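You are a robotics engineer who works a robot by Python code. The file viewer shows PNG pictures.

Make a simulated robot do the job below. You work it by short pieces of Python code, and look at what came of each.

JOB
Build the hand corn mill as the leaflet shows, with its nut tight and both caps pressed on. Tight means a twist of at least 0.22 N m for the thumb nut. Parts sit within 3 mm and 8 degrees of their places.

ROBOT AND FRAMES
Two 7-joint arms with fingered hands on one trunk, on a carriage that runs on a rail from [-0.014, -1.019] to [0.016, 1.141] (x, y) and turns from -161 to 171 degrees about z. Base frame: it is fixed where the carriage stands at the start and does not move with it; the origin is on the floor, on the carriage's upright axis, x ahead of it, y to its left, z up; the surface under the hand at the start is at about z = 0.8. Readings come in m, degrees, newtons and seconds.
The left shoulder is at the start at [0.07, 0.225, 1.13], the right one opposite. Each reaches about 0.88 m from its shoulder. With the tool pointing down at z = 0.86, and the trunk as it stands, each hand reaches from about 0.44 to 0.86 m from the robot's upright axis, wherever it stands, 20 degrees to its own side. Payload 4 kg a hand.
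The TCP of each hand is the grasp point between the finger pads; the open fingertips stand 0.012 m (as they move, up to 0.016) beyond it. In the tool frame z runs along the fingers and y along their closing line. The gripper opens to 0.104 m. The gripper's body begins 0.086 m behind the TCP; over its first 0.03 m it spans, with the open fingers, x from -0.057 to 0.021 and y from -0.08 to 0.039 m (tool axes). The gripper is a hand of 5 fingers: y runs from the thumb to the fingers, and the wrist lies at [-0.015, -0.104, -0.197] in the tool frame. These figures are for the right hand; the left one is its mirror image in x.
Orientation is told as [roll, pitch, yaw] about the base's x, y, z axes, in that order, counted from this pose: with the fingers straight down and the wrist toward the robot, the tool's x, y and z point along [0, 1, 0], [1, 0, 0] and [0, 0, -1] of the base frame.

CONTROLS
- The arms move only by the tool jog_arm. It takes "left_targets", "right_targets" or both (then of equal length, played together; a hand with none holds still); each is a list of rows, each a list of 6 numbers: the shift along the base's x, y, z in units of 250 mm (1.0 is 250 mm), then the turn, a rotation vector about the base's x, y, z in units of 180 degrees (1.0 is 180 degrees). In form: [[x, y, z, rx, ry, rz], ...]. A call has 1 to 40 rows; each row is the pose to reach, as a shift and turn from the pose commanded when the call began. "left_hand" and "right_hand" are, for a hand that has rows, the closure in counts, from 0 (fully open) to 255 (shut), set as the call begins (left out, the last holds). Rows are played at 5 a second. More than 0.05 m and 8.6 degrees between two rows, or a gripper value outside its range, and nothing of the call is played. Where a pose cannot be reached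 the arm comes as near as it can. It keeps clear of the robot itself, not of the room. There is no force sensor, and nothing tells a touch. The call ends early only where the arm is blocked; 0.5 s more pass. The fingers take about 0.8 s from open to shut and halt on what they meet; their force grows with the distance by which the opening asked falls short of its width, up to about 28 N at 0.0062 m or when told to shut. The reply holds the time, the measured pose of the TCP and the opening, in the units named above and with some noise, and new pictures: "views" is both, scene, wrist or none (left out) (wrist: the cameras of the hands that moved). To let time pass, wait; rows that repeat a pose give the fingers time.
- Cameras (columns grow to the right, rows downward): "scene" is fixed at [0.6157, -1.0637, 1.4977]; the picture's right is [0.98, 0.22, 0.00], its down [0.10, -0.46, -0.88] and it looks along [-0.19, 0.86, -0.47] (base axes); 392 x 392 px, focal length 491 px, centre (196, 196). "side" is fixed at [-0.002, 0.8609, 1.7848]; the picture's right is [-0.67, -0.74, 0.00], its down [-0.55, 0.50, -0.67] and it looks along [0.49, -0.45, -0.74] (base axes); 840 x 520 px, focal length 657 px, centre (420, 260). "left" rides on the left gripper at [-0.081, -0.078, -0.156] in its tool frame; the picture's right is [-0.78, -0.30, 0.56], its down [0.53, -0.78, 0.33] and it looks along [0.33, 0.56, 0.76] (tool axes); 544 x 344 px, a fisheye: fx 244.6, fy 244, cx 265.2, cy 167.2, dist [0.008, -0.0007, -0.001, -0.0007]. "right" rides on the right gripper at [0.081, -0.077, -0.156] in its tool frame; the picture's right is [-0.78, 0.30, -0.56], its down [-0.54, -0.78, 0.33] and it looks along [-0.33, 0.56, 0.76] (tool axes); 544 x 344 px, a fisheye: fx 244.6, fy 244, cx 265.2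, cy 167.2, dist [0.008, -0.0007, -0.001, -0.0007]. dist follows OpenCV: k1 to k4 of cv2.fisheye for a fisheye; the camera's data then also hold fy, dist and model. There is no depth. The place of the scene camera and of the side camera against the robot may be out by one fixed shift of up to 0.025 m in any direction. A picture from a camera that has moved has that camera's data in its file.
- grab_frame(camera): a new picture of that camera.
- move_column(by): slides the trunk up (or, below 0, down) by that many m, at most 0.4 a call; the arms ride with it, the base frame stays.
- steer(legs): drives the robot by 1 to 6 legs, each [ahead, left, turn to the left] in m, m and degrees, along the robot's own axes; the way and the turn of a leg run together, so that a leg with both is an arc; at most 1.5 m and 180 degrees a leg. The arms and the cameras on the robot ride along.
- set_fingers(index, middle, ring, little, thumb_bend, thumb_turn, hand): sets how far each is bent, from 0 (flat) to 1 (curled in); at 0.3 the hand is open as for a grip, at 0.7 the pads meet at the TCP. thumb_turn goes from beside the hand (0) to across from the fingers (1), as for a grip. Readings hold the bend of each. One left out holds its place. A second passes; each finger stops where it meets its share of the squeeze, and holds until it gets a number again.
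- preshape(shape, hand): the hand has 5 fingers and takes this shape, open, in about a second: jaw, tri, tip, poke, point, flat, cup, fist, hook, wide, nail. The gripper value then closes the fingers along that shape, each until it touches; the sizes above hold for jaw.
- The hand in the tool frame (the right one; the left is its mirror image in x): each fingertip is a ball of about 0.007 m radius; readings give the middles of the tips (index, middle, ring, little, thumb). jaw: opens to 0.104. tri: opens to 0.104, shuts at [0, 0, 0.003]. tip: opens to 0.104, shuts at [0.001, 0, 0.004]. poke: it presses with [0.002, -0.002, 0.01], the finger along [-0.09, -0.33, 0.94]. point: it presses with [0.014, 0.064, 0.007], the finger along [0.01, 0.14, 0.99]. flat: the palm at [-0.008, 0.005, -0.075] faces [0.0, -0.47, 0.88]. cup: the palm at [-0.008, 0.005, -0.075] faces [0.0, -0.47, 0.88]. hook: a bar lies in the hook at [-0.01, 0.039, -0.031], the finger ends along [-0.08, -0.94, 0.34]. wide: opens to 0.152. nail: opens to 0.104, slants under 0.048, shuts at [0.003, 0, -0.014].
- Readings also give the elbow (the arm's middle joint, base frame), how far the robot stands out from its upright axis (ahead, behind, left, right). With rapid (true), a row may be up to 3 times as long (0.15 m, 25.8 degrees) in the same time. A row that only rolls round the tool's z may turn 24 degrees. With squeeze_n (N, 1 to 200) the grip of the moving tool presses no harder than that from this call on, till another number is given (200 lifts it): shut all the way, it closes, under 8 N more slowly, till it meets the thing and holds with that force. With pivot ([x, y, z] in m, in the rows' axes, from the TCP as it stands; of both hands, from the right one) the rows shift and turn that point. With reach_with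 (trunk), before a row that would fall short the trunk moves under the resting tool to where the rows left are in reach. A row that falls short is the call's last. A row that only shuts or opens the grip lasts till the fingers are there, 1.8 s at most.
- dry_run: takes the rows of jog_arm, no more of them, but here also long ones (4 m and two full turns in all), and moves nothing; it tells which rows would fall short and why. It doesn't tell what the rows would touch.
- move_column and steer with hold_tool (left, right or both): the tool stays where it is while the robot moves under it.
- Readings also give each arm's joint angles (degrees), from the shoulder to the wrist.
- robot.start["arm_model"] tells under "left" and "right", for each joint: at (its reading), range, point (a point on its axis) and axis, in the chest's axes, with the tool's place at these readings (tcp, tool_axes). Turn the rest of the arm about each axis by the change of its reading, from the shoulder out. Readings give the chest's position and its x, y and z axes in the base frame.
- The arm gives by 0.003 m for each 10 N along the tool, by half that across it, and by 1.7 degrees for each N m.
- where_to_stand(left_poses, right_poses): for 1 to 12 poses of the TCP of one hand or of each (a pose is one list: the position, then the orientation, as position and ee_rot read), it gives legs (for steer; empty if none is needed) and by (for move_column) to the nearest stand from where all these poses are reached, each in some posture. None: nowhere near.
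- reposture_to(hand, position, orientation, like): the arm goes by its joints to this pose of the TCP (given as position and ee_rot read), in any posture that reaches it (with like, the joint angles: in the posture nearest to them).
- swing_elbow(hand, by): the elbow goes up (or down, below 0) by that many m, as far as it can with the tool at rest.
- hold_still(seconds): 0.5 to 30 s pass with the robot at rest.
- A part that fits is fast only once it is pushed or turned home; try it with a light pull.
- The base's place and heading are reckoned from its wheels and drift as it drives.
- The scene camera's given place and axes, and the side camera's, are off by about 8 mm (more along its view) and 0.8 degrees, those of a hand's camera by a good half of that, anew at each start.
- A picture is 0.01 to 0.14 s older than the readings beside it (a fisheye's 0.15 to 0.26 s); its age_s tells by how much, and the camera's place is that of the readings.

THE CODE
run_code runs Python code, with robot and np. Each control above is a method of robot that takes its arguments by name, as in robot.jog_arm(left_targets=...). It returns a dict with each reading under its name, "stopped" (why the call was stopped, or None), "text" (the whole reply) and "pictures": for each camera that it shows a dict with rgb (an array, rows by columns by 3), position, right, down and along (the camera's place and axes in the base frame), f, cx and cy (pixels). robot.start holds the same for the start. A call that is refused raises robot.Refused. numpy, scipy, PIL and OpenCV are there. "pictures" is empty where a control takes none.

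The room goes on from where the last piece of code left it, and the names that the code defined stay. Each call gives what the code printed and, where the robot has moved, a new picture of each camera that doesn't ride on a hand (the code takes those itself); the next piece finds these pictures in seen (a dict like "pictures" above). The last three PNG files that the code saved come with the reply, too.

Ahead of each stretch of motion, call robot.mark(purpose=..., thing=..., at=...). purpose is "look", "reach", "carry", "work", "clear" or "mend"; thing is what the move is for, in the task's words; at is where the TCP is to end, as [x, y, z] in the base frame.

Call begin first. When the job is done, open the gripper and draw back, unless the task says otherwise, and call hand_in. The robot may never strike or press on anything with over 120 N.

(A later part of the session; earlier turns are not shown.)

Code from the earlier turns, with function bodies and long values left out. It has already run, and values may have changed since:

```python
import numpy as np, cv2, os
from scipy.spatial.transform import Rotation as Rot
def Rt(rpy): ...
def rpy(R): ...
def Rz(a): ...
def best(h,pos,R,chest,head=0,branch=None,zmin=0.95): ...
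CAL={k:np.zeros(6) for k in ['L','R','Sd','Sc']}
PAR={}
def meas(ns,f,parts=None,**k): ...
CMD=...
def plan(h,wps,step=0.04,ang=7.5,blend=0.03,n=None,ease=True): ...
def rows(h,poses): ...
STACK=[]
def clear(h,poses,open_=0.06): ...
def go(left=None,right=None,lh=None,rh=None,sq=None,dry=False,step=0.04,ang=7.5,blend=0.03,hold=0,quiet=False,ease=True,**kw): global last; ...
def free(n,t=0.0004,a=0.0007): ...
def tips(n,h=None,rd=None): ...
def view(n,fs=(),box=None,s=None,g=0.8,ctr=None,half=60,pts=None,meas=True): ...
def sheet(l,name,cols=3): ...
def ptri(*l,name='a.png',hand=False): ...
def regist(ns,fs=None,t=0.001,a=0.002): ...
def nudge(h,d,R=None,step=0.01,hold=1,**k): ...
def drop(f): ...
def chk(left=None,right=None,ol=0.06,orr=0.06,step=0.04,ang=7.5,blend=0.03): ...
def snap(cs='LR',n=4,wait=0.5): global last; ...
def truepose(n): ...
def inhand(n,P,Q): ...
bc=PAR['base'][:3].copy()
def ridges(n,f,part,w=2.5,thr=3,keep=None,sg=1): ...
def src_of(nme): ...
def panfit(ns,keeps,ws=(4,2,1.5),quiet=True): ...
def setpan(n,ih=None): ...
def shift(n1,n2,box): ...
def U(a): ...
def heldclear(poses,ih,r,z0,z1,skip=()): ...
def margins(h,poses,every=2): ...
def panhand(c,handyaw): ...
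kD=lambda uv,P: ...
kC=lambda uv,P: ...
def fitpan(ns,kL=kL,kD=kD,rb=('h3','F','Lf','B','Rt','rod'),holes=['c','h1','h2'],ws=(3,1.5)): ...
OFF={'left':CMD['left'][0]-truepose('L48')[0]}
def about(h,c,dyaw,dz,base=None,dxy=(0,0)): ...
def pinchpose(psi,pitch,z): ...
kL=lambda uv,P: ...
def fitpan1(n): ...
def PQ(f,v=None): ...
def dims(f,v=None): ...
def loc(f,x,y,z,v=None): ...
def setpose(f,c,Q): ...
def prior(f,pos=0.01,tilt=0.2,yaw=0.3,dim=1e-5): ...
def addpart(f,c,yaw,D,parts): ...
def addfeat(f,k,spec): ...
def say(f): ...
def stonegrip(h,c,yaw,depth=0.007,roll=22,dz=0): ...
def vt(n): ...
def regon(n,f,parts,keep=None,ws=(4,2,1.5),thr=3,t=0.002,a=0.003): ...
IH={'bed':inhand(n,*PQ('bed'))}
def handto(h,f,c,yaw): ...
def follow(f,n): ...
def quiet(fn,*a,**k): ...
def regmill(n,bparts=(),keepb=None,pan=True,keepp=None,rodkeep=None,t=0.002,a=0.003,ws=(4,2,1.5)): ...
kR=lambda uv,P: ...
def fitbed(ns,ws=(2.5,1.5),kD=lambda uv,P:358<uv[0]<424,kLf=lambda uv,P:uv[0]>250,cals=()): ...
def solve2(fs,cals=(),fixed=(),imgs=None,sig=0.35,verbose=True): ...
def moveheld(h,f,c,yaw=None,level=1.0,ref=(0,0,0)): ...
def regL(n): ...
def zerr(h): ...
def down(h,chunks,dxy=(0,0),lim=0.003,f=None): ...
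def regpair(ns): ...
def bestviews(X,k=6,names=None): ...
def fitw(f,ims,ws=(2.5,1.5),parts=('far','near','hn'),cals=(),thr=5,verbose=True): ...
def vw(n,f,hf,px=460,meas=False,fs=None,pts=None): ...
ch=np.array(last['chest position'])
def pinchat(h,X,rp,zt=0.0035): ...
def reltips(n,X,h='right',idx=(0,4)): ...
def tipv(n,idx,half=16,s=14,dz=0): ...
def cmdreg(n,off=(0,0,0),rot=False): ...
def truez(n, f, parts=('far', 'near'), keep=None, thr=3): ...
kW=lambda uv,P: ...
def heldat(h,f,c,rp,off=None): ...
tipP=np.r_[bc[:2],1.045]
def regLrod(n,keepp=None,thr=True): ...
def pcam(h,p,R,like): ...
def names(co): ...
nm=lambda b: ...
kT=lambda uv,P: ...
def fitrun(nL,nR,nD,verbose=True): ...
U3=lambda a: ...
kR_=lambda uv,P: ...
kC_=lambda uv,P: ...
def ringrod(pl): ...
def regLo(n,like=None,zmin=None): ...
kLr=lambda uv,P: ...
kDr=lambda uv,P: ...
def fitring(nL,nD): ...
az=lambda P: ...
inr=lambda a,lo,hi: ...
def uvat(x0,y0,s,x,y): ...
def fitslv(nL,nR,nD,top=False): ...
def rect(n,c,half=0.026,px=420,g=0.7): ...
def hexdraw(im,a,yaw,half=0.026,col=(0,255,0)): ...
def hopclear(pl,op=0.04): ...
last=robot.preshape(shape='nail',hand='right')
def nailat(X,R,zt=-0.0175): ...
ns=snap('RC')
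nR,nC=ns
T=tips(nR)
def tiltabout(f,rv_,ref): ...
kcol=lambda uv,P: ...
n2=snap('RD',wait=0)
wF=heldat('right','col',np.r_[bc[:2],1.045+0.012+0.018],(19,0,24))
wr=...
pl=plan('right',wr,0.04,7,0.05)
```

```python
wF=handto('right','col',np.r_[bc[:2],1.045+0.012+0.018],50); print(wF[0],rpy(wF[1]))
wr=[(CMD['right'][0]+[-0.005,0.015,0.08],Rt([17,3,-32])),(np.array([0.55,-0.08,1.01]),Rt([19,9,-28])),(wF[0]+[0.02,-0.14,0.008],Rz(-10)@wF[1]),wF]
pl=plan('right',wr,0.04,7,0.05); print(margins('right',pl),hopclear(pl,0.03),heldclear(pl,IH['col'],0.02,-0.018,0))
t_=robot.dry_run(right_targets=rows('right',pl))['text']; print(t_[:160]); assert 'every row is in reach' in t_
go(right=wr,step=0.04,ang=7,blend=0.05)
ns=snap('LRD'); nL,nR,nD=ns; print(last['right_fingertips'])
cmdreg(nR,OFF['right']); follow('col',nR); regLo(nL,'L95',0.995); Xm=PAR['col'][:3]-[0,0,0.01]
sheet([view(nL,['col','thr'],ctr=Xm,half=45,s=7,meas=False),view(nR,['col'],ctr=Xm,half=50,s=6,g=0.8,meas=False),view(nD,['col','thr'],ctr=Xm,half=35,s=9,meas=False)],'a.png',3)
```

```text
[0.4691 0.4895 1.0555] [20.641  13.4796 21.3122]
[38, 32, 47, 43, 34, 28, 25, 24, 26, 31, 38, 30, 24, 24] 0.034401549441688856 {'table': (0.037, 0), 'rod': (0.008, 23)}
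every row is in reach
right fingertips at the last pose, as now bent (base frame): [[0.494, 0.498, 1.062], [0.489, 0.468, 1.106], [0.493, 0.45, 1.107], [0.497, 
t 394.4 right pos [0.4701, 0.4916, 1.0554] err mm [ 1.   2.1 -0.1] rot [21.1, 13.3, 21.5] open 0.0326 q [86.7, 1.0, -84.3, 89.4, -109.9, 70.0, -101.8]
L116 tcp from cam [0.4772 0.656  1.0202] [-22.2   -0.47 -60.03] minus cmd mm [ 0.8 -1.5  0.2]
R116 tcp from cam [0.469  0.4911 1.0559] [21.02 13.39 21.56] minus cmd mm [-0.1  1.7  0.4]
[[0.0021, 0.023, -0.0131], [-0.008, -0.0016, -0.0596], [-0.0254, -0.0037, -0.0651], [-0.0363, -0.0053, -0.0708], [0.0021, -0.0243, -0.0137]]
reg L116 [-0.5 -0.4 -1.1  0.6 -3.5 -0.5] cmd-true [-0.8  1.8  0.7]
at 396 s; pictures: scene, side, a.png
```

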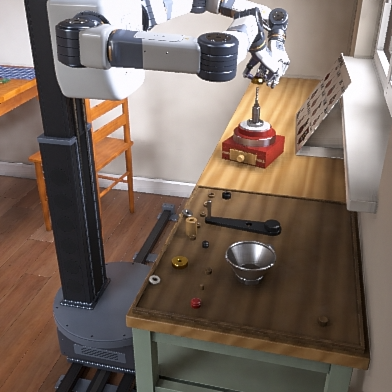

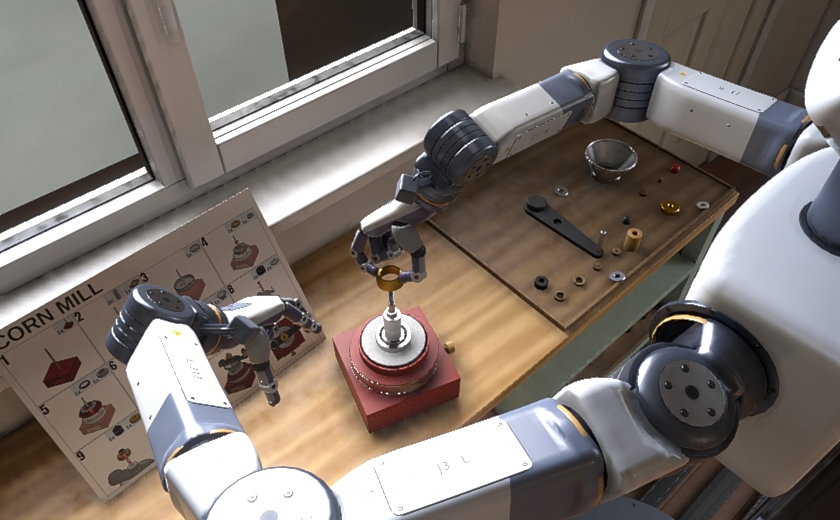

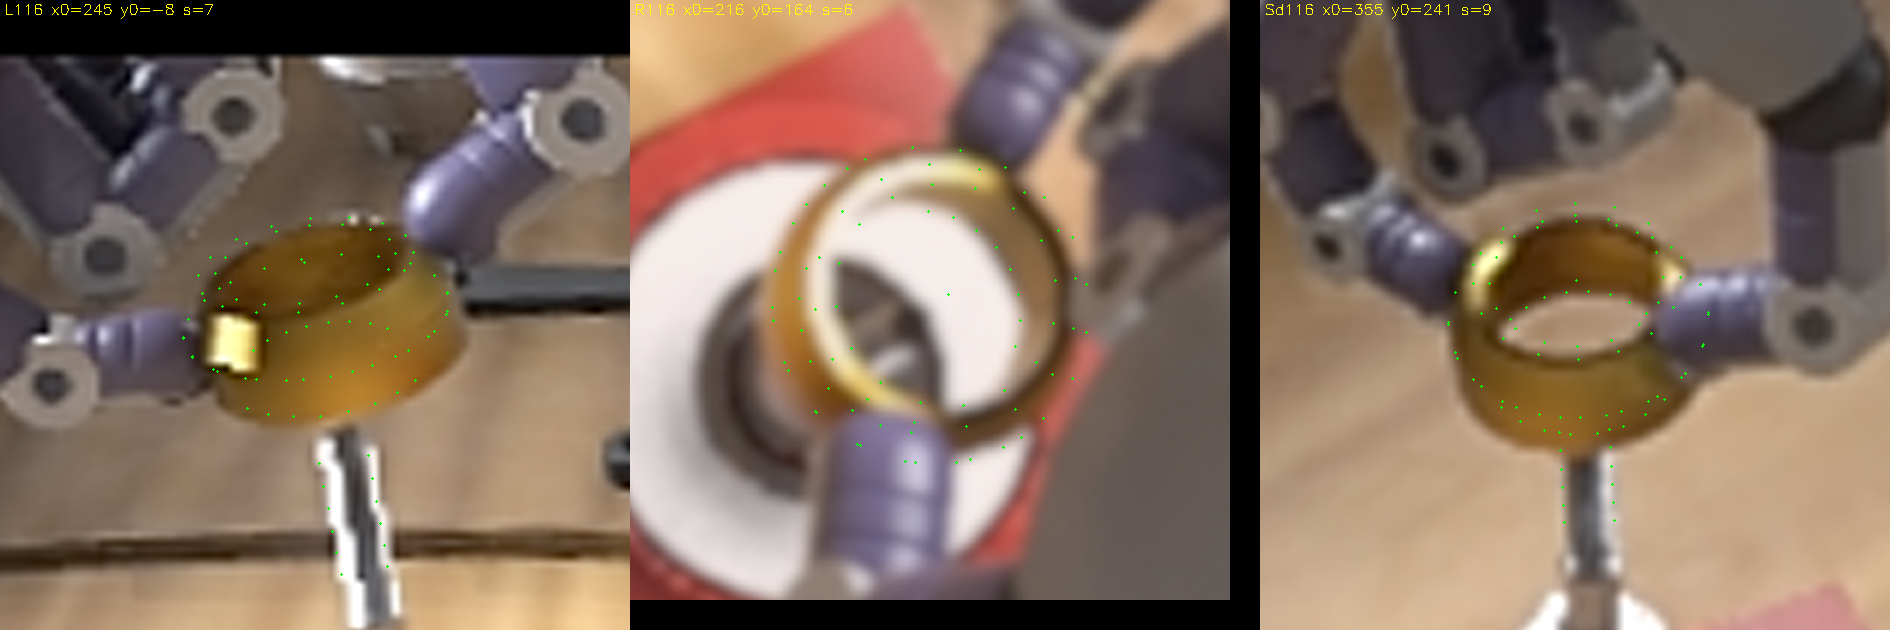

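```python
PAR['col'][:3]+=[-0.001,0.0005,-0.002]; PAR['col'][8]=0.019; PAR['col'][9]=0.0168
def fitcol(nL,nR,nD,free_dim=False):
    drop('col'); prior('col',0.003,0.15,1e-4,[0.0005,0.0005,0.0015,0.001] if free_dim else 1e-5); free(nR,0.002,0.003)
    c_=PAR['col'][:3].copy(); a_=lambda P:np.degrees(np.arctan2(P[1]-c_[1],P[0]-c_[0]))%360
    for w in(3,2,1.5):
        meas([nL],'col',['hole'],w=min(w,2),thr=3,keep=lambda uv,P:not inr(a_(P),170,230)); meas([nL],'col',['bot'],w=w,thr=3)
        meas([nD],'col',['hole'],w=min(w,2),thr=3,keep=lambda uv,P:not inr(a_(P),170,240)); meas([nD],'col',['bot','hb'],w=min(w,2),thr=3,keep=lambda uv,P:not inr(a_(P),180,250))
        meas([nR],'col',['hole'],w=w,thr=3,keep=lambda uv,P:not inr(a_(P),165,240)); meas([nR],'col',['hb'],w=w,thr=3); meas([nR],'col',['eq'],w=w,thr=3,keep=lambda uv,P:inr(a_(P),50,160))
        meas([nR],'run',['top'],w=w,thr=4,keep=lambda uv,P:uv[0]<236 or uv[1]>262); meas([nR],'base',['F','Rt','B','Lf'],w=w,thr=4,keep=lambda uv,P:uv[0]<232 or uv[1]>290)
        quiet(solve2,['col'],[nR],['run','base'])
    solve2(['col'],[nR],['run','base']); say('col'); print('bottom',np.round((loc('col',0,0,-dims('col')['h'])-tipP)*1000,1),'cmd-true',np.round((CMD['right'][0]-truepose(nR)[0])*1000,1))
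fitcol(nL,nR,nD,True)
sheet([view(nL,['col','thr'],ctr=Xm,half=45,s=7),view(nR,['col','run'],ctr=Xm,half=50,s=6,g=0.8),view(nD,['col','thr'],ctr=Xm,half=35,s=9)],'a.png',3)
```

```text
calR116 [-0.3  1.2  0.1  0.6  1.  -2.6] +- [0.5 0.6 0.7 1.6 1.5 2.2]
col [ 473.7  488.9 1074.5   -7.2   45.   875.4] +- [ 0.2  0.3  0.2  9.7 11.3  0.1]
{('L116', 'col'): (22, 0.26), ('Sd116', 'col'): (27, 0.22), ('R116', 'col'): (24, 0.3), ('R116', 'run'): (23, 0.19), ('R116', 'base'): (21, 0.12)}
col c [0.4737 0.4889 1.0745] from rod mm [-0.5  0.6] axis deg [2.6 0.4] yaw 50.2 {'ri': np.float64(14.1), 'r': np.float64(20.1), 'h': np.float64(17.2), 'rt': np.float64(18.8)}
bottom [-1.3  0.4 12.3] cmd-true [ 0.6 -2.9 -0.4]
at 396 s; pictures: a.png
```

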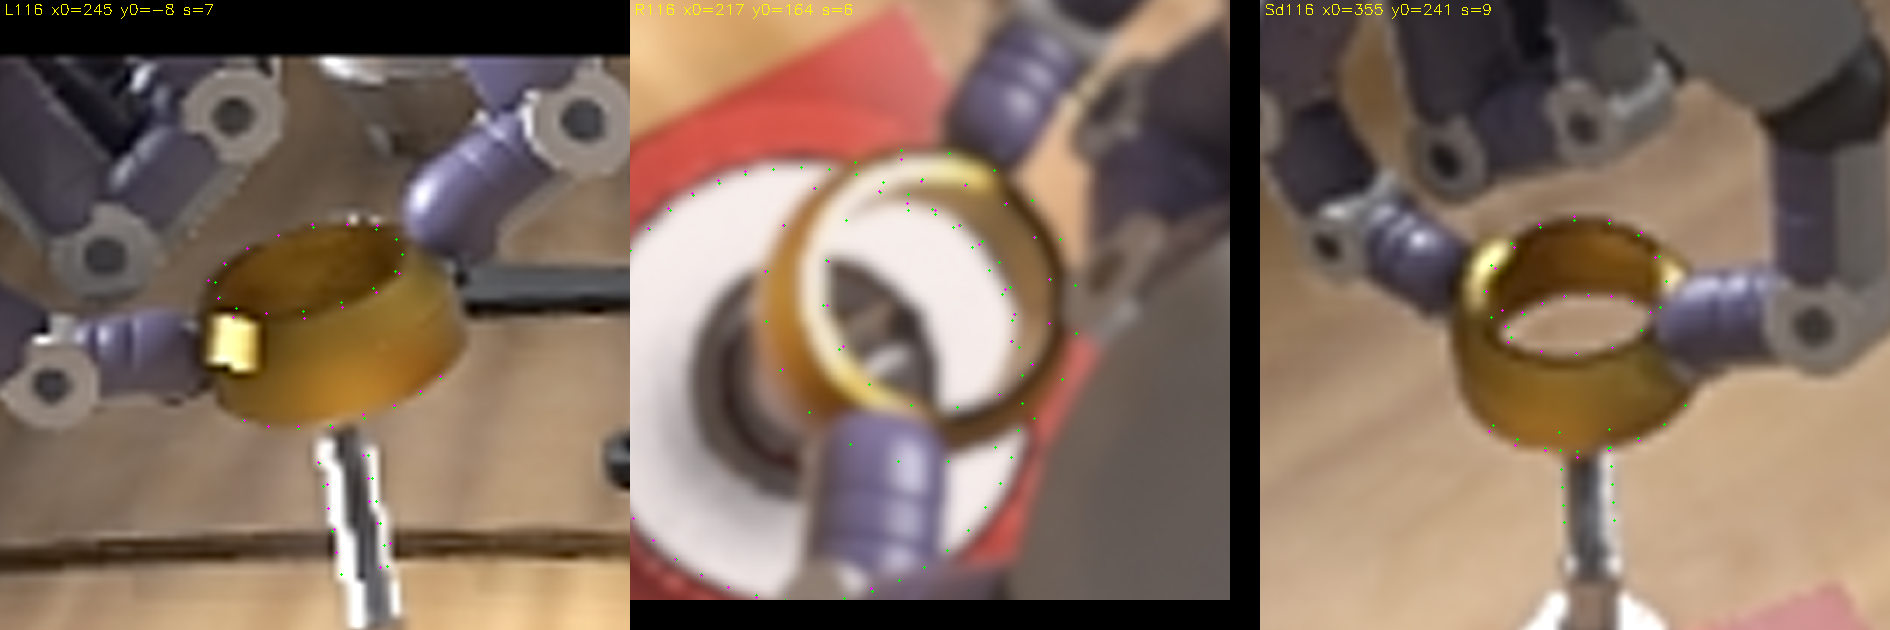

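```python
OFF['right']=CMD['right'][0]-truepose(nR)[0]; hC=dims('col')['h']
w_,(cT,QT)=moveheld('right','col',np.r_[bc[:2],1.035],level=0.8,ref=(0,0,-hC))
print([clear('right',[(w_[0]+[0,0,dz],w_[1])],0.024).get('rod') for dz in(-0.03,-0.053,-0.07,-0.09)])
go(right=[w_,(w_[0]+[0,0,-0.053],None)],step=0.01,ang=1.5,blend=0.004); setpose('col',cT+[0,0,-0.053],QT)
ns=snap('LRD'); nL,nR,nD=ns; print(last['right_fingertips'])
cmdreg(nR,OFF['right']); regLo(nL,'L95',1.2); Xm=PAR['col'][:3]-[0,0,0.01]; fitcol(nL,nR,nD)
sheet([view(nL,['col','slv'],ctr=Xm,half=45,s=7,meas=False),view(nR,['col'],ctr=Xm,half=50,s=6,g=0.8,meas=False),view(nD,['col'],ctr=Xm,half=35,s=9,meas=False)],'a.png',3)
```

```text
[(0.009, 0, 16), (0.009, 0, 16), (0.009, 0, 11), (0.007, 0, 11)]
t 399.6 right pos [0.4708, 0.4917, 0.9794] err mm [ 0.4  2.7 -0.7] rot [20.6, 11.4, 21.4] open 0.0325 q [80.5, 1.5, -90.6, 89.7, -118.8, 63.6, -99.5]
L117 tcp from cam [0.4771 0.656  1.0202] [-22.2   -0.47 -60.03] minus cmd mm [ 0.7 -1.5  0.2]
R117 tcp from cam [0.4706 0.4906 0.9801] [20.61 11.36 21.39] minus cmd mm [0.2 1.5 0.1]
[[0.0021, 0.023, -0.0131], [-0.008, -0.0016, -0.0596], [-0.0254, -0.0037, -0.0651], [-0.0363, -0.0053, -0.0708], [0.0021, -0.0243, -0.0137]]
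reg L117 [-0.3 -0.4 -1.2  0.6 -3.5 -0.6] cmd-true [-1.   1.8  0.9]
calR117 [-0.4  1.6  0.6  1.1  3.  -1.9] +- [0.5 0.5 0.4 1.8 1.9 1.9]
col [ 473.4  489.2 1000.     3.2  -57.   875.4] +- [ 0.2  0.2  0.3 11.  10.4  0.1]
{('L117', 'col'): (19, 0.37), ('Sd117', 'col'): (25, 0.33), ('R117', 'col'): (17, 0.24), ('R117', 'run'): (20, 0.16), ('R117', 'base'): (24, 0.1)}
col c [0.4734 0.4892 1.    ] from rod mm [-0.7  0.8] axis deg [-3.3 -0.2] yaw 50.2 {'ri': np.float64(14.1), 'r': np.float64(20.1), 'h': np.float64(17.2), 'rt': np.float64(18.8)}
bottom [  0.2   0.9 -62.2] cmd-true [ 0.8 -3.2 -0.5]
at 401 s; pictures: scene, side, a.png
```

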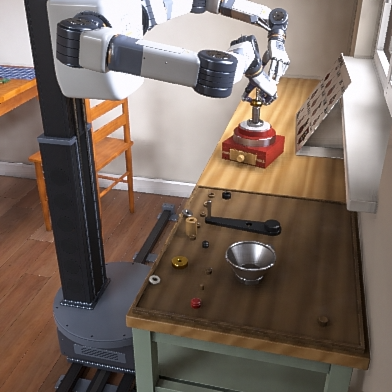

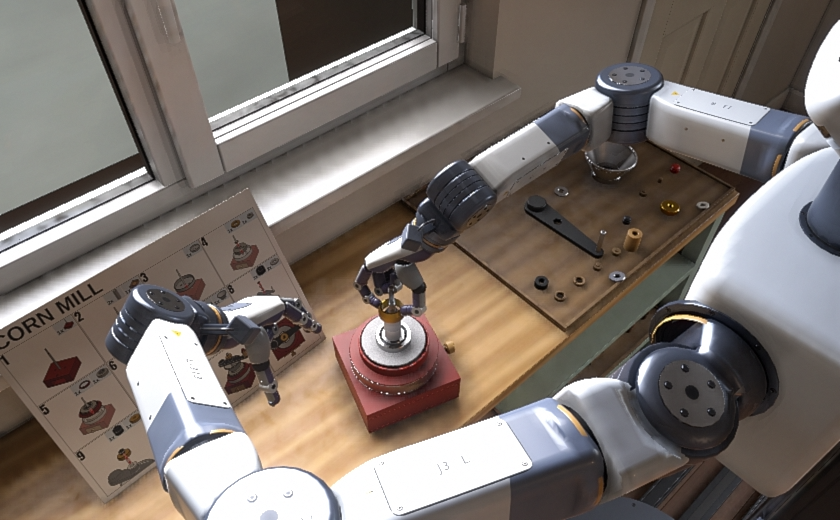

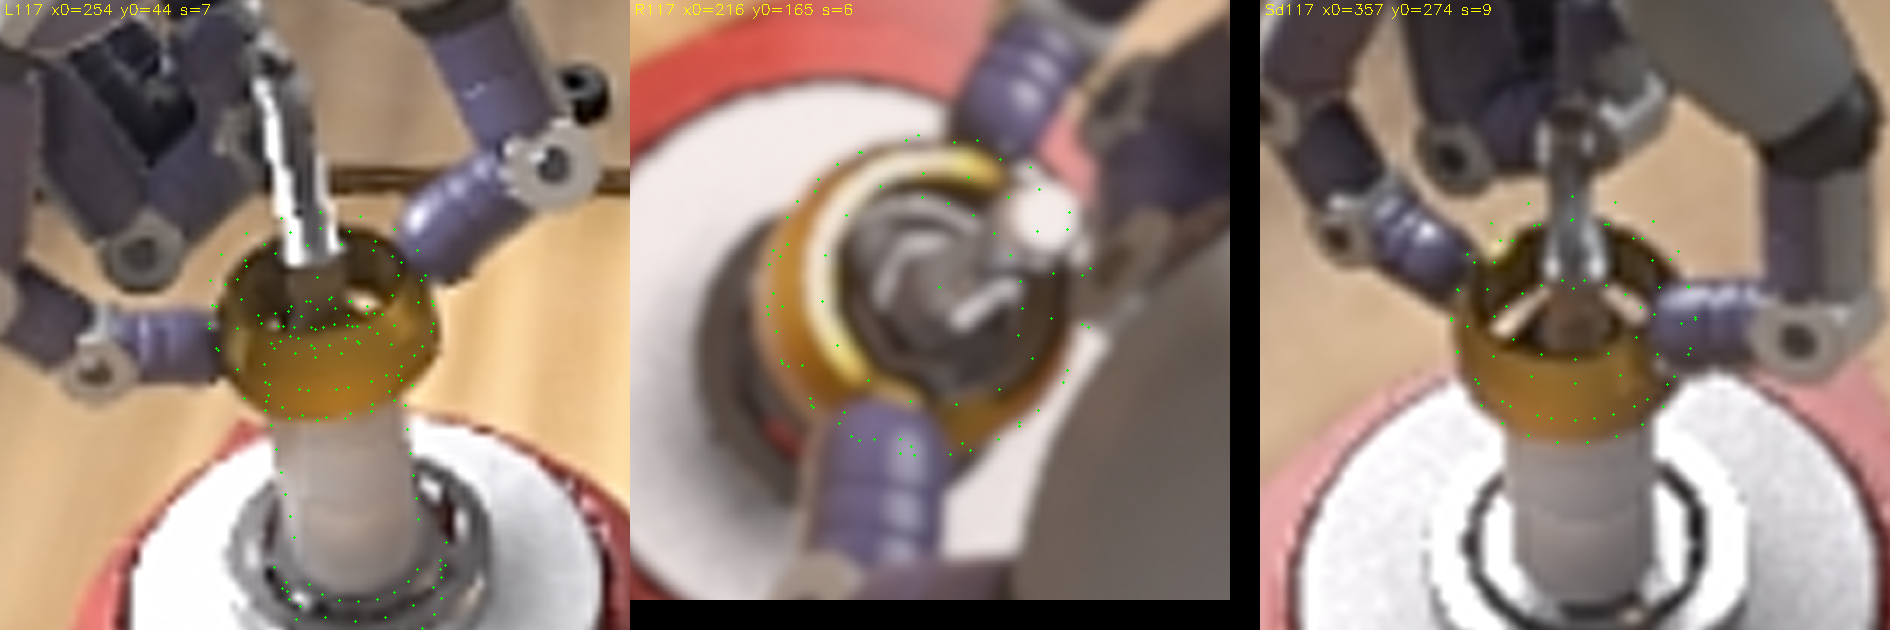

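```python
ok=down('right',[(0.017,0.003)],dxy=(0.0002,-0.0007),f='col')
ns=snap('LR'); nL,nR=ns; print(last['right_fingertips'],shift('R117',nR,(236,195,256,225)))
Xm=PAR['col'][:3]-[0,0,0.01]; CAL[nL]=CAL['L117'].copy()
sheet([view(nL,['col'],ctr=Xm,half=45,s=7,meas=False),view(nR,[],box=(216,165,316,265),s=6,g=0.8,meas=False)],'a.png',3)
```

```text
t 404.7 right pos [0.4705, 0.4879, 0.9639] err mm [-0.1 -0.4  0.8] rot [20.6, 11.4, 21.4] open 0.0325 q [79.1, 1.8, -91.8, 89.4, -120.3, 62.2, -99.3]
L118 tcp from cam [0.4771 0.656  1.0202] [-22.2   -0.47 -60.03] minus cmd mm [ 0.7 -1.5  0.2]
R118 tcp from cam [0.4702 0.4907 0.9628] [20.68 11.4  21.48] minus cmd mm [-0.4  2.3 -0.2]
[[0.0021, 0.023, -0.0131], [-0.008, -0.0016, -0.0596], [-0.0254, -0.0037, -0.0651], [-0.0363, -0.0053, -0.0708], [0.0028, -0.0258, -0.0137]] (array([-0.38, -1.87]), 0.743)
at 406 s; pictures: scene, side, a.png
```

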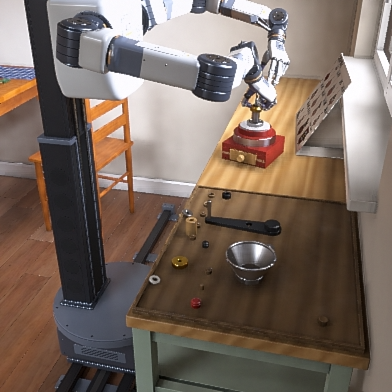

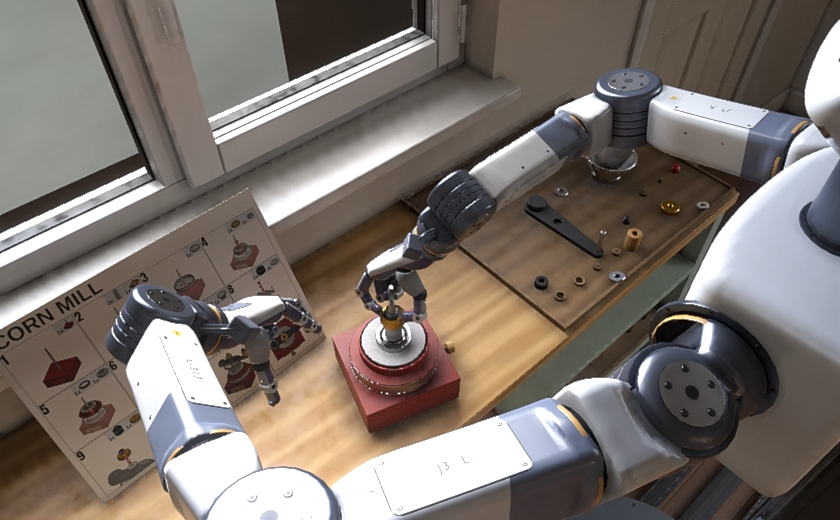

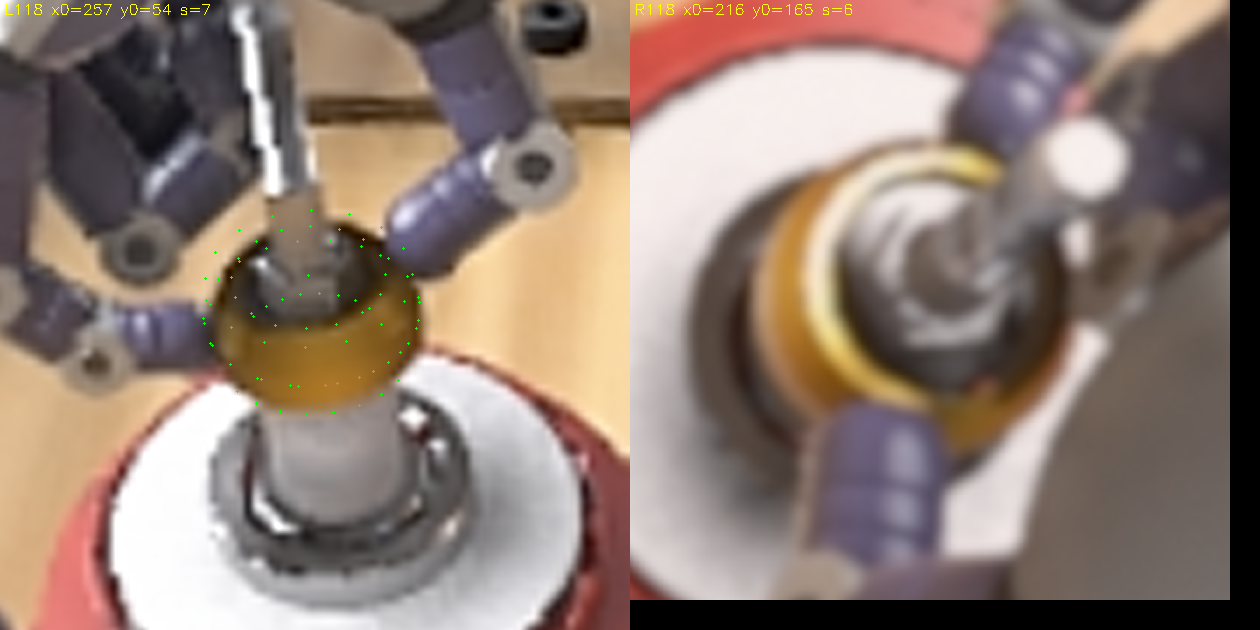

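```python
ok=down('right',[(0.023,0.006)],f='col')
p0=CMD['right'][0].copy(); ya=rpy(CMD['right'][1])[2]
robot.mark(purpose='clear',thing='brass collar',at=list(map(float,p0+[0,0,0.03]+0.10*U3(ya-90))))
go(right=[(p0,None)],rh=140,sq=200,hold=1)
ns=snap('LRD'); nL,nR,nD=ns; CAL[nL]=CAL['L117'].copy()
Xh=np.array([0.55,-0.2,0.85])
sheet([view(nL,[],ctr=np.r_[bc[:2],0.95],half=45,s=7,meas=False),view(nD,[],ctr=np.r_[bc[:2],0.95],half=35,s=9,meas=False)],'a.png',3)
sheet([view('R101',[],ctr=Xh,half=70,s=5,g=0.6),view('Sc97',[],ctr=Xh,half=35,s=10,g=0.6),view('Sd95',[],ctr=Xh,half=35,s=10,g=0.6),view('R109',[],ctr=Xh,half=70,s=5,g=0.6)],'b.png',2)
```

```text
t 409.2 right pos [0.4717, 0.4906, 0.9402] err mm [1.1 2.3 0.1] rot [20.8, 11.4, 21.5] open 0.032 q [76.8, 1.5, -92.8, 88.2, -122.5, 60.8, -99.5]
t 410.8 right pos [0.4696, 0.49, 0.9402] err mm [-1.   1.7  0.1] rot [20.7, 11.4, 21.4] open 0.0475 q [76.8, 1.7, -92.8, 88.5, -122.6, 60.9, -99.3]
L119 tcp from cam [0.4773 0.6558 1.0202] [-22.2   -0.45 -60.03] minus cmd mm [ 0.9 -1.7  0.2]
R119 tcp from cam [0.4703 0.4887 0.9387] [20.77 11.37 21.32] minus cmd mm [-0.3  0.4 -1.3]
at 412 s; pictures: scene, side, a.png, b.png
```

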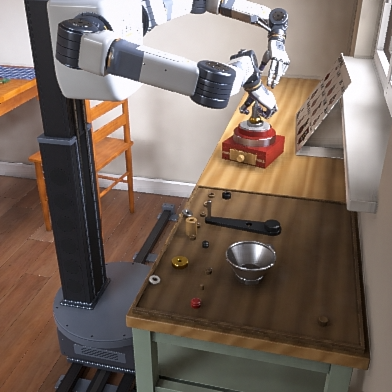

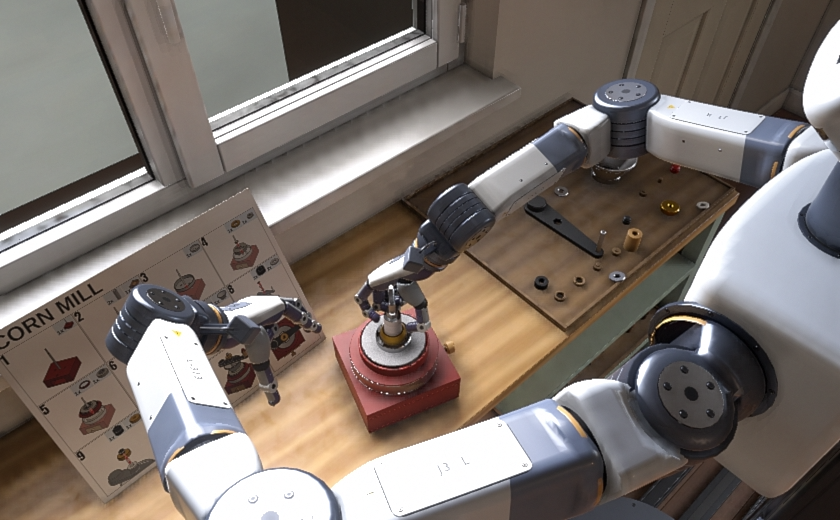

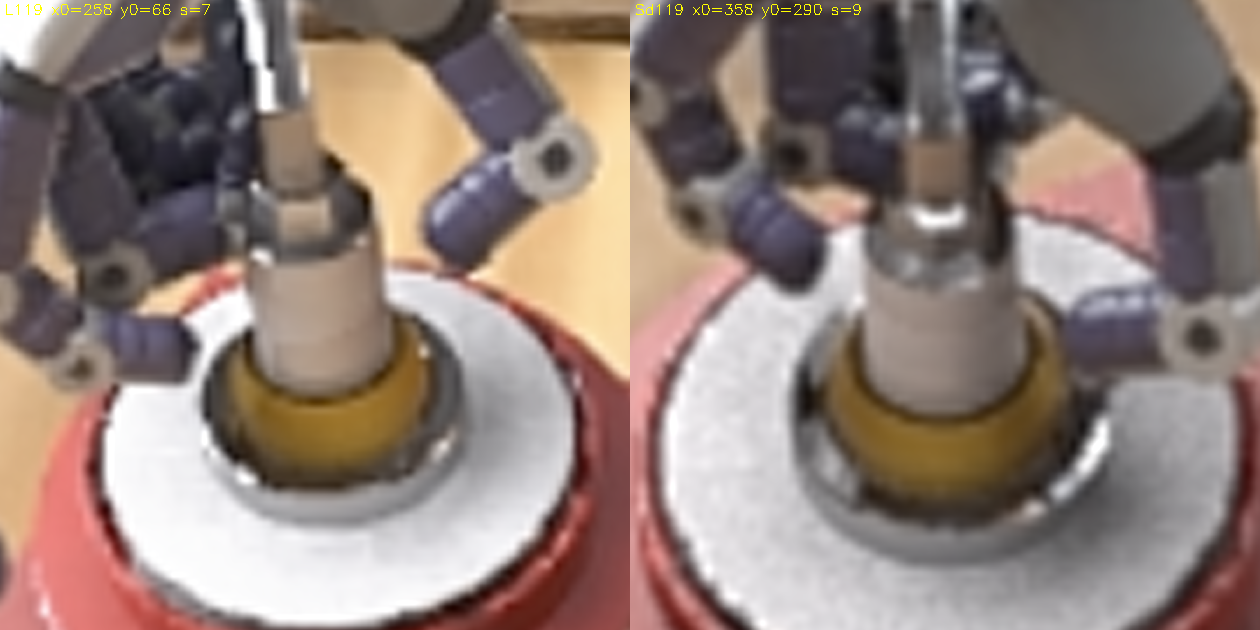

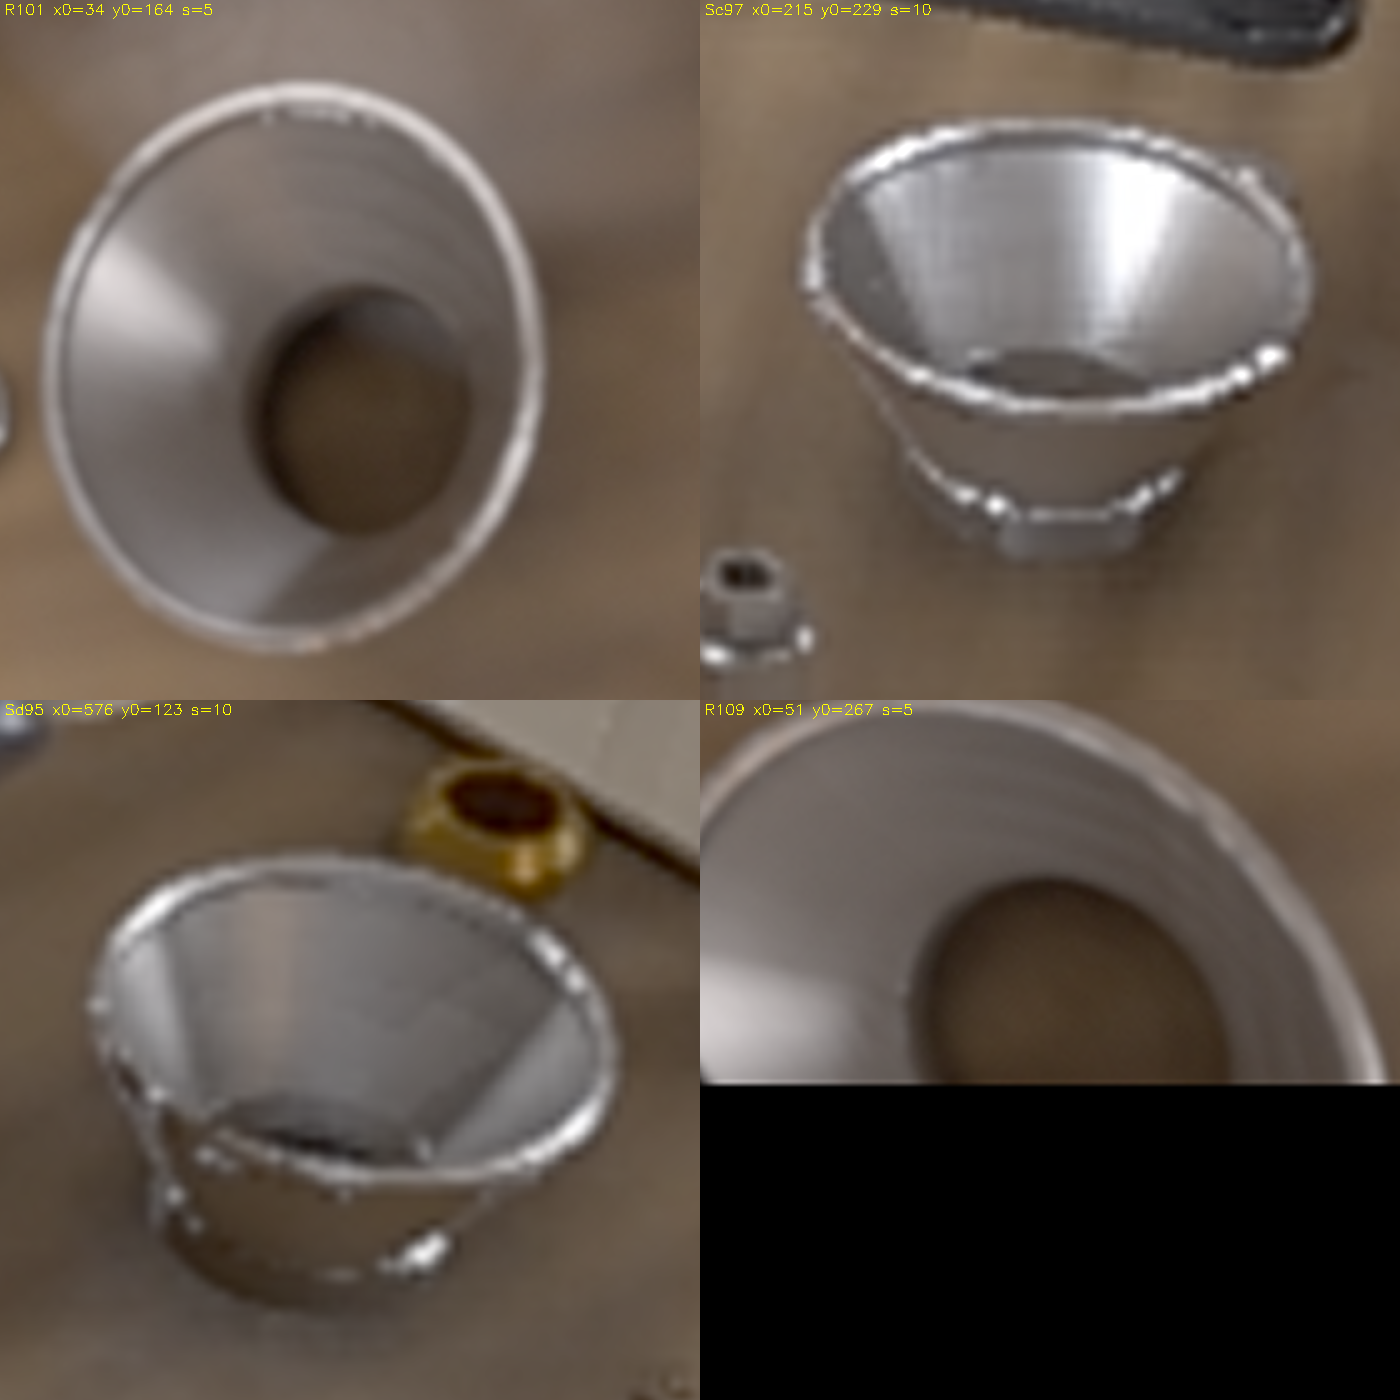

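```python
STACK[:]=[(0.071,0.892),(0.0565,0.9095),(0.05,0.9161),(0.028,0.9282),(0.02,0.942),(0.0128,0.9875)]
addpart('hop',[0.551,-0.199,0.858],0,dict(r=0.0525,ro=0.0545,H=0.047,rn=0.0315,hn=0.011,ri=0.026,hi=0.035),{'rim':('circ','0,0,0,r',32),'ofar':('far','0,0,-0.001,ro',16,100),'onear':('near','0,0,-0.002,ro',14,70),'bot':('near','0,0,-H,rn',10,70),'neck':('near','0,0,-H+hn,rn',10,70),'thr':('far','0,0,-hi,ri',10,60),'thn':('circ','0,0,-hi,ri',16),'cone':('sil','0,0,-H+hn+0.003,-0.012,rn+0.002,ro-0.009',5),'cc':('pt','0,0,0')})
prior('hop',0.005,1e-4,1e-4,0.003)
for w in(5,3,2):
    for n in('R101','Sc97','Sd95'): ridges(n,'hop','rim',w=w,thr=1.5)
    quiet(solve2,['hop'])
for w in(2,1.5):
    for n in('R101','Sc97','Sd95'): ridges(n,'hop','rim',w=w,thr=1.5); meas([n],'hop',['ofar'],w=w,thr=4)
    for n in('Sc97','Sd95'): ridges(n,'hop','neck',w=w,thr=1.5); meas([n],'hop',['thr','bot'],w=w,thr=1.5)
    meas(['R101'],'hop',['thn'],w=w+1,thr=2)
    quiet(solve2,['hop'],['R101'])
solve2(['hop'],['R101']); say('hop')
sheet([view('R101',['hop'],ctr=Xh,half=70,s=5,g=0.6),view('Sc97',['hop'],ctr=Xh,half=35,s=10,g=0.6),view('Sd95',['hop'],ctr=Xh,half=35,s=10,g=0.6)],'b.png',2)
for yw_ in(-90,-75,-60,-45,-30,-15): print(yw_,[int(best('right',np.array([0.551,-0.2,z_]),Rt([21,0,yw_]),ch,branch=-1)[0]) for z_ in(0.85,0.92)])
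```

```text
calR101 [-0.6 -0.8  0.5 -0.5  1.5 -0. ] +- [0.5 0.5 0.6 1.8 1.8 2. ]
hop [ 548.1 -190.5  868.4    0.    -0.    -0. ] +- [0.1 0.1 0.1 0.1 0.1 0.1]
{('R101', 'hop'): (62, 0.24), ('Sc97', 'hop'): (76, 0.18), ('Sd95', 'hop'): (74, 0.24)}
hop c [ 0.5481 -0.1905  0.8684] from rod mm [  73.9 -678.9] axis deg [-0. -0.] yaw -0.0 {'r': np.float64(52.9), 'ro': np.float64(55.4), 'H': np.float64(46.3), 'rn': np.float64(32.7), 'hn': np.float64(3.0), 'ri': np.float64(28.3), 'hi': np.float64(45.0)}
-90 [25, 25]
-75 [16, 25]
-60 [14, 19]
-45 [17, 25]
-30 [35, 42]
-15 [25, 25]
at 412 s; pictures: b.png
```

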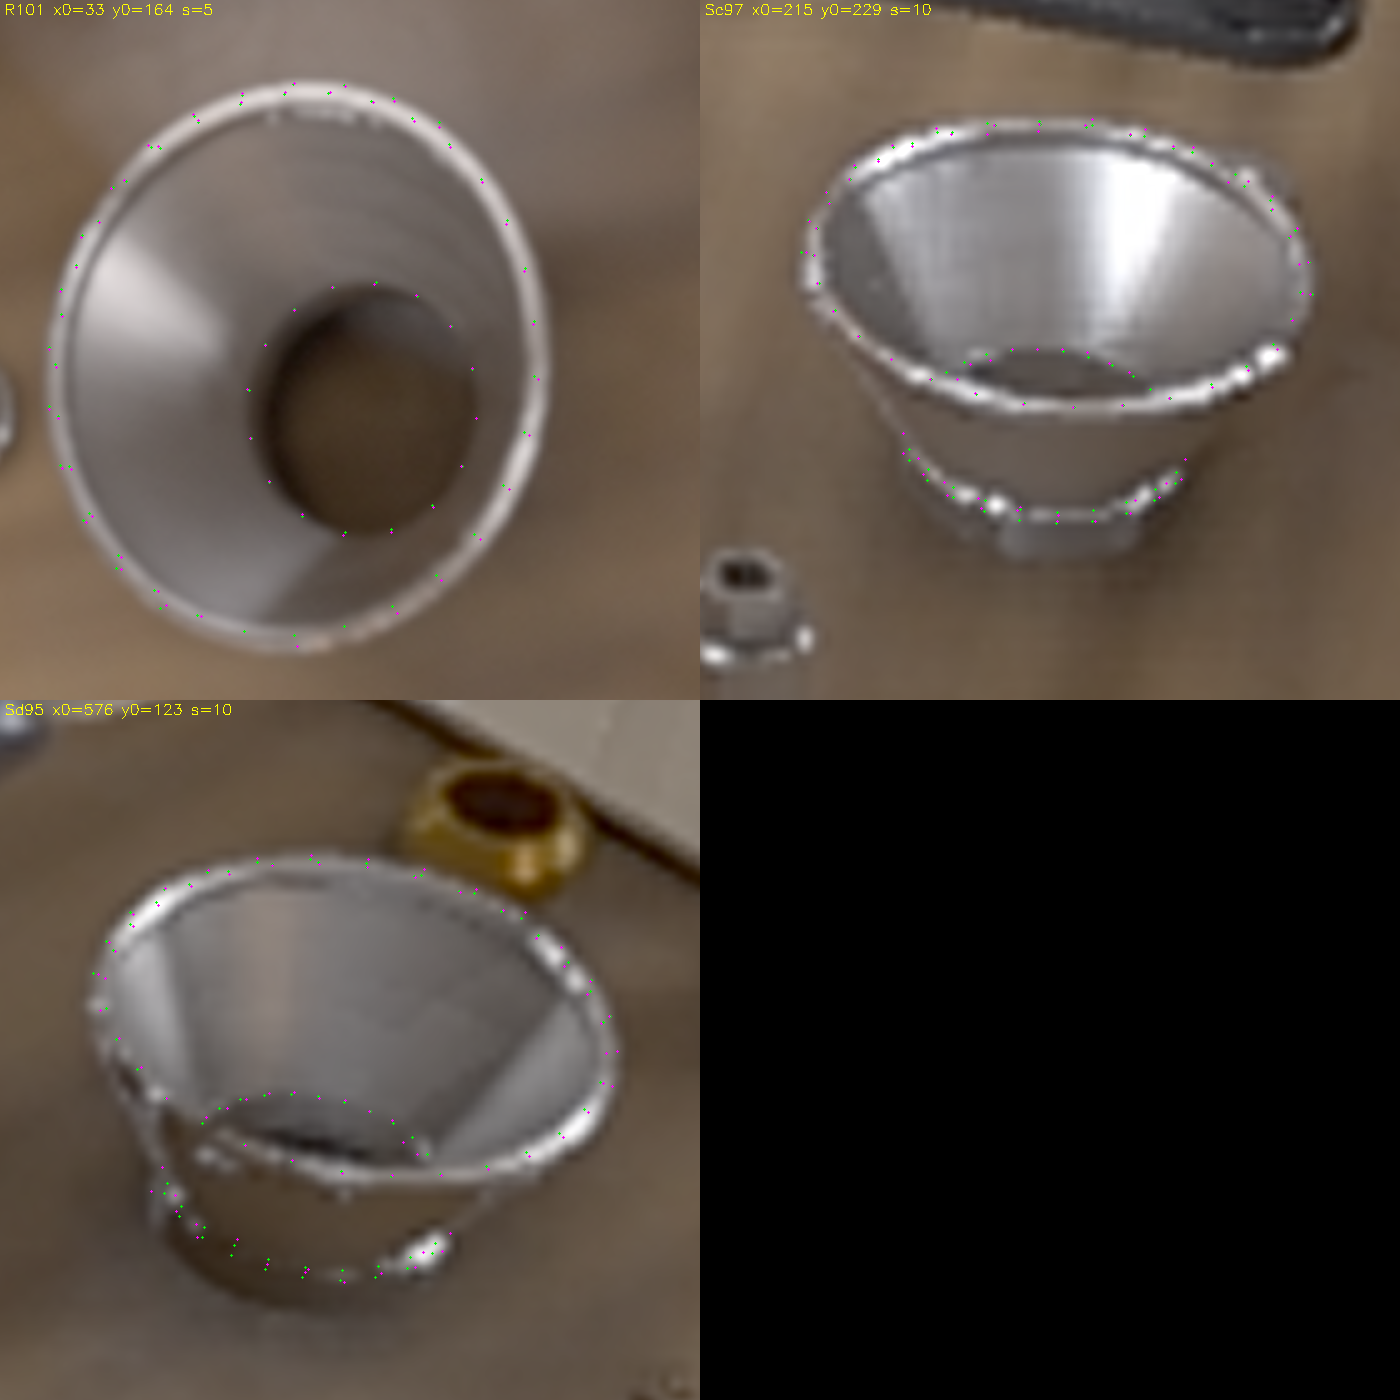

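```python
PAR['hop'][8]=0.057; PAR['hop'][10]=0.0135
pT,RT=truepose('R99')
sheet([view('L99',[],box=(245,65,365,185),s=7),view('Sd99',[],box=(334,280,454,400),s=7)],'a.png',2)
for nm_,l in dict(iDIP=[(182,470),(840+178,308)],iPIP=[(186,350),(840+220,232)],tIP=[(680,255),(840+668,420)],itip=[(168,525),(840+160,345)],ttip=[(690,312),(840+680,485)]).items():
    X_=quiet(ptri,*l); print(nm_,np.round((X_-pT)@RT*1000,1))
```

```text
iDIP [ 15.9  58.2 -20.9]
iPIP [ 17.9  50.2 -44.9]
tIP [  9.5 -53.7 -26.8]
itip [ 9.3 63.7 -6.4]
ttip [  2.5 -57.4  -8.6]
at 412 s; pictures: a.png
```

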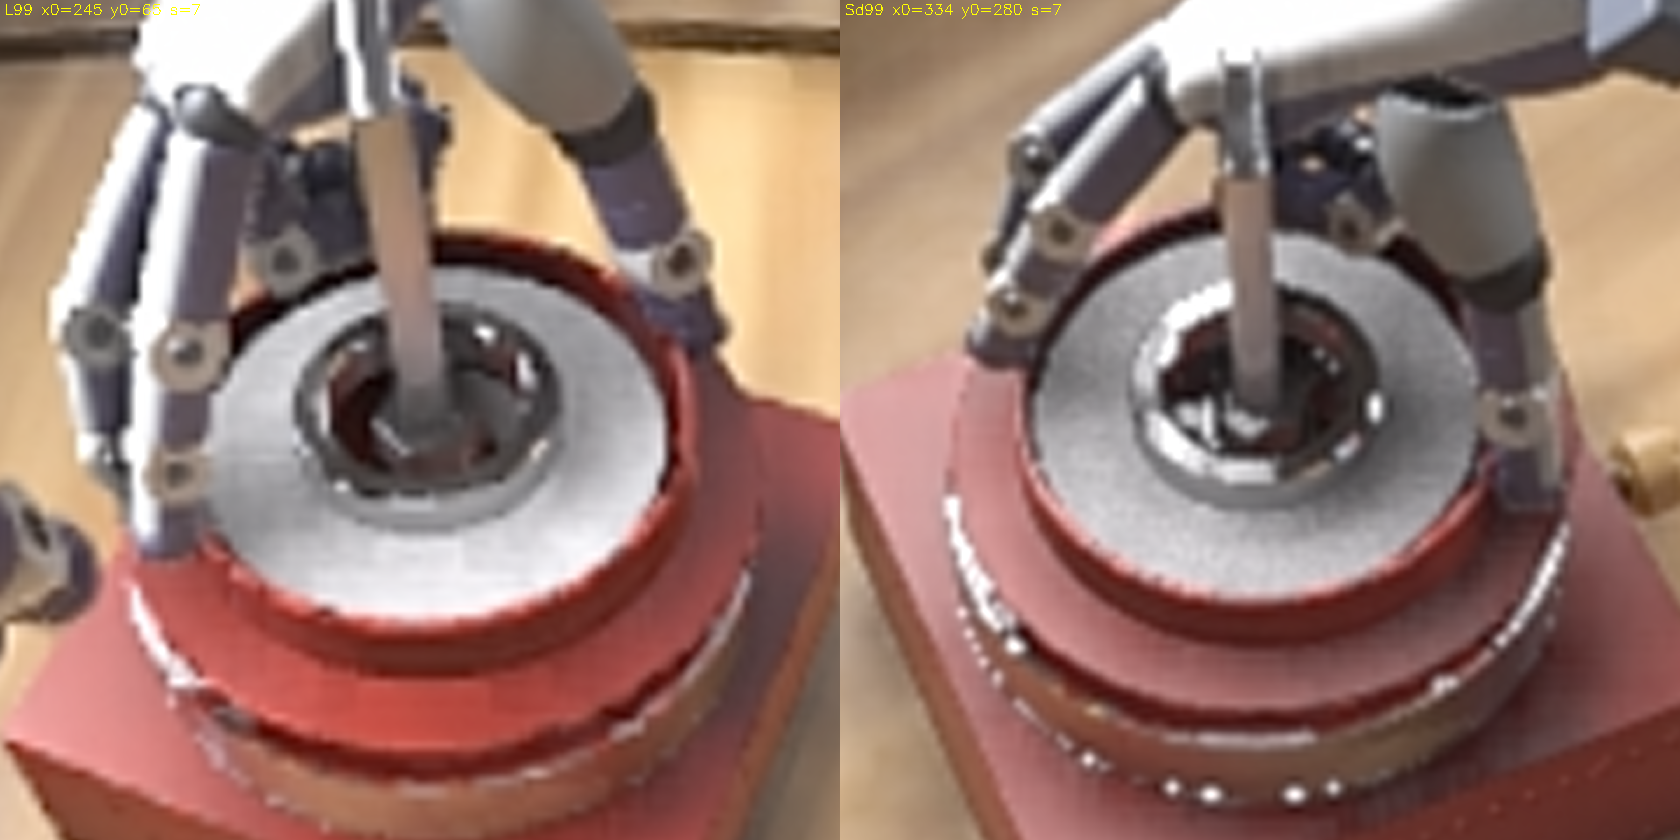

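```python
p0=CMD['right'][0].copy(); ya=rpy(CMD['right'][1])[2]
w0=[(p0+[0,0,0.008]+0.035*U3(ya-90),None),(p0+[0,0,0.03]+0.10*U3(ya-90),Rt([20,7,15]))]
go(right=w0,step=0.03,blend=0.02)
hc=PAR['hop'][:3].copy(); Rh=Rt([19,0,-30]); OFF['right']=np.array([-0.002,-0.0005,0])
ph=np.r_[hc[:2],hc[2]-0.012]+0.001*U3(60)+OFF['right']
robot.mark(purpose='reach',thing='hopper',at=list(map(float,ph)))
last=robot.set_fingers(index=0.18,middle=0.2,ring=1.0,little=1.0,thumb_bend=0.17,thumb_turn=1.0,hand='right')
wr=[(np.array([0.54,0.08,0.99]),Rt([19,0,-10])),(ph+[0,0.04,0.10],Rt([19,0,-28])),(ph+[0,0,0.032],Rh)]
pl=plan('right',wr,0.048,8,0.05); print(margins('right',pl),clear('right',pl,0.072))
t_=robot.dry_run(right_targets=rows('right',pl+[(ph,Rh)]))['text']; print(t_[:160]); assert 'every row is in reach' in t_
go(right=wr,step=0.046,ang=8,blend=0.05)
ns=snap('LRDC'); nL,nR,nD,nC=ns; print(last['right_fingertips'],last['right_opening'])
cmdreg(nR,OFF['right']); free(nR,0.002,0.002); regLo(nL,'L95',0.995)
for w in(4,2.5,1.5):
    ridges(nR,'hop','rim',w=w,thr=1.5,keep=lambda uv,P:uv[0]<262 and uv[1]<262); meas([nR],'hop',['thn'],w=w,thr=2,keep=lambda uv,P:uv[1]<262); quiet(regist,[nR],['hop'],0.002,0.002)
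T=reltips(nR,hc,'right',(0,1,4)); print('radial',np.round(np.hypot(*(T-hc)[:,:2].T)*1000,1))
sheet([view(nR,['hop'],s=2,pts=T,g=0.7),view(nC,['hop'],ctr=hc,half=50,s=7,pts=T,meas=False),view(nL,['slv'],ctr=np.r_[bc[:2],0.95],half=50,s=7,meas=False)],'a.png',2)
```

```text
t 415.4 right pos [0.5077, 0.3971, 0.971] err mm [0.9 2.  0.9] rot [20.4, 6.9, 15.0] open 0.0475 q [79.6, 16.9, -91.4, 101.2, -126.2, 62.0, -95.3]
[40, 30, 24, 22, 24, 30, 36, 34, 34] {}
every row is in reach
right fingertips at the last pose, as now bent (base frame): [[0.589, -0.206, 0.861], [0.559, -0.212, 0.864], [0.517, -0.222, 0.907], [0.5
t 420.6 right pos [0.5468, -0.188, 0.8869] err mm [ 0.2  2.2 -1.5] rot [19.4, 0.2, -29.6] open 0.1308 q [64.1, 81.9, -90.6, 97.8, -129.5, 29.9, -102.9]
L120 tcp from cam [0.477  0.6559 1.0202] [-22.19  -0.47 -60.03] minus cmd mm [ 0.6 -1.6  0.2]
R120 tcp from cam [ 0.5468 -0.1886  0.8877] [ 19.41   0.03 -29.72] minus cmd mm [ 0.2  1.6 -0.7]
[[0.0082, 0.0748, -0.0047], [-0.0113, 0.0759, 0.0015], [-0.025, -0.0087, -0.0625], [-0.0361, -0.0096, -0.0669], [0.0, -0.0716, -0.0031]] 0.1308
reg L120 [-0.  -0.5 -1.2  0.7 -2.5 -0.4] cmd-true [-1.   1.9  0.9]
tips rel mm [[ 66.8 -29.   26.2]
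 [ 59.7 -43.8  13.9]
 [-63.9  37.3  22.1]] cmd-true [-0.3 -2.3  0.9]
radial [72.8 74.  44.  55.9 74. ]
at 422 s; pictures: scene, side, a.png
```

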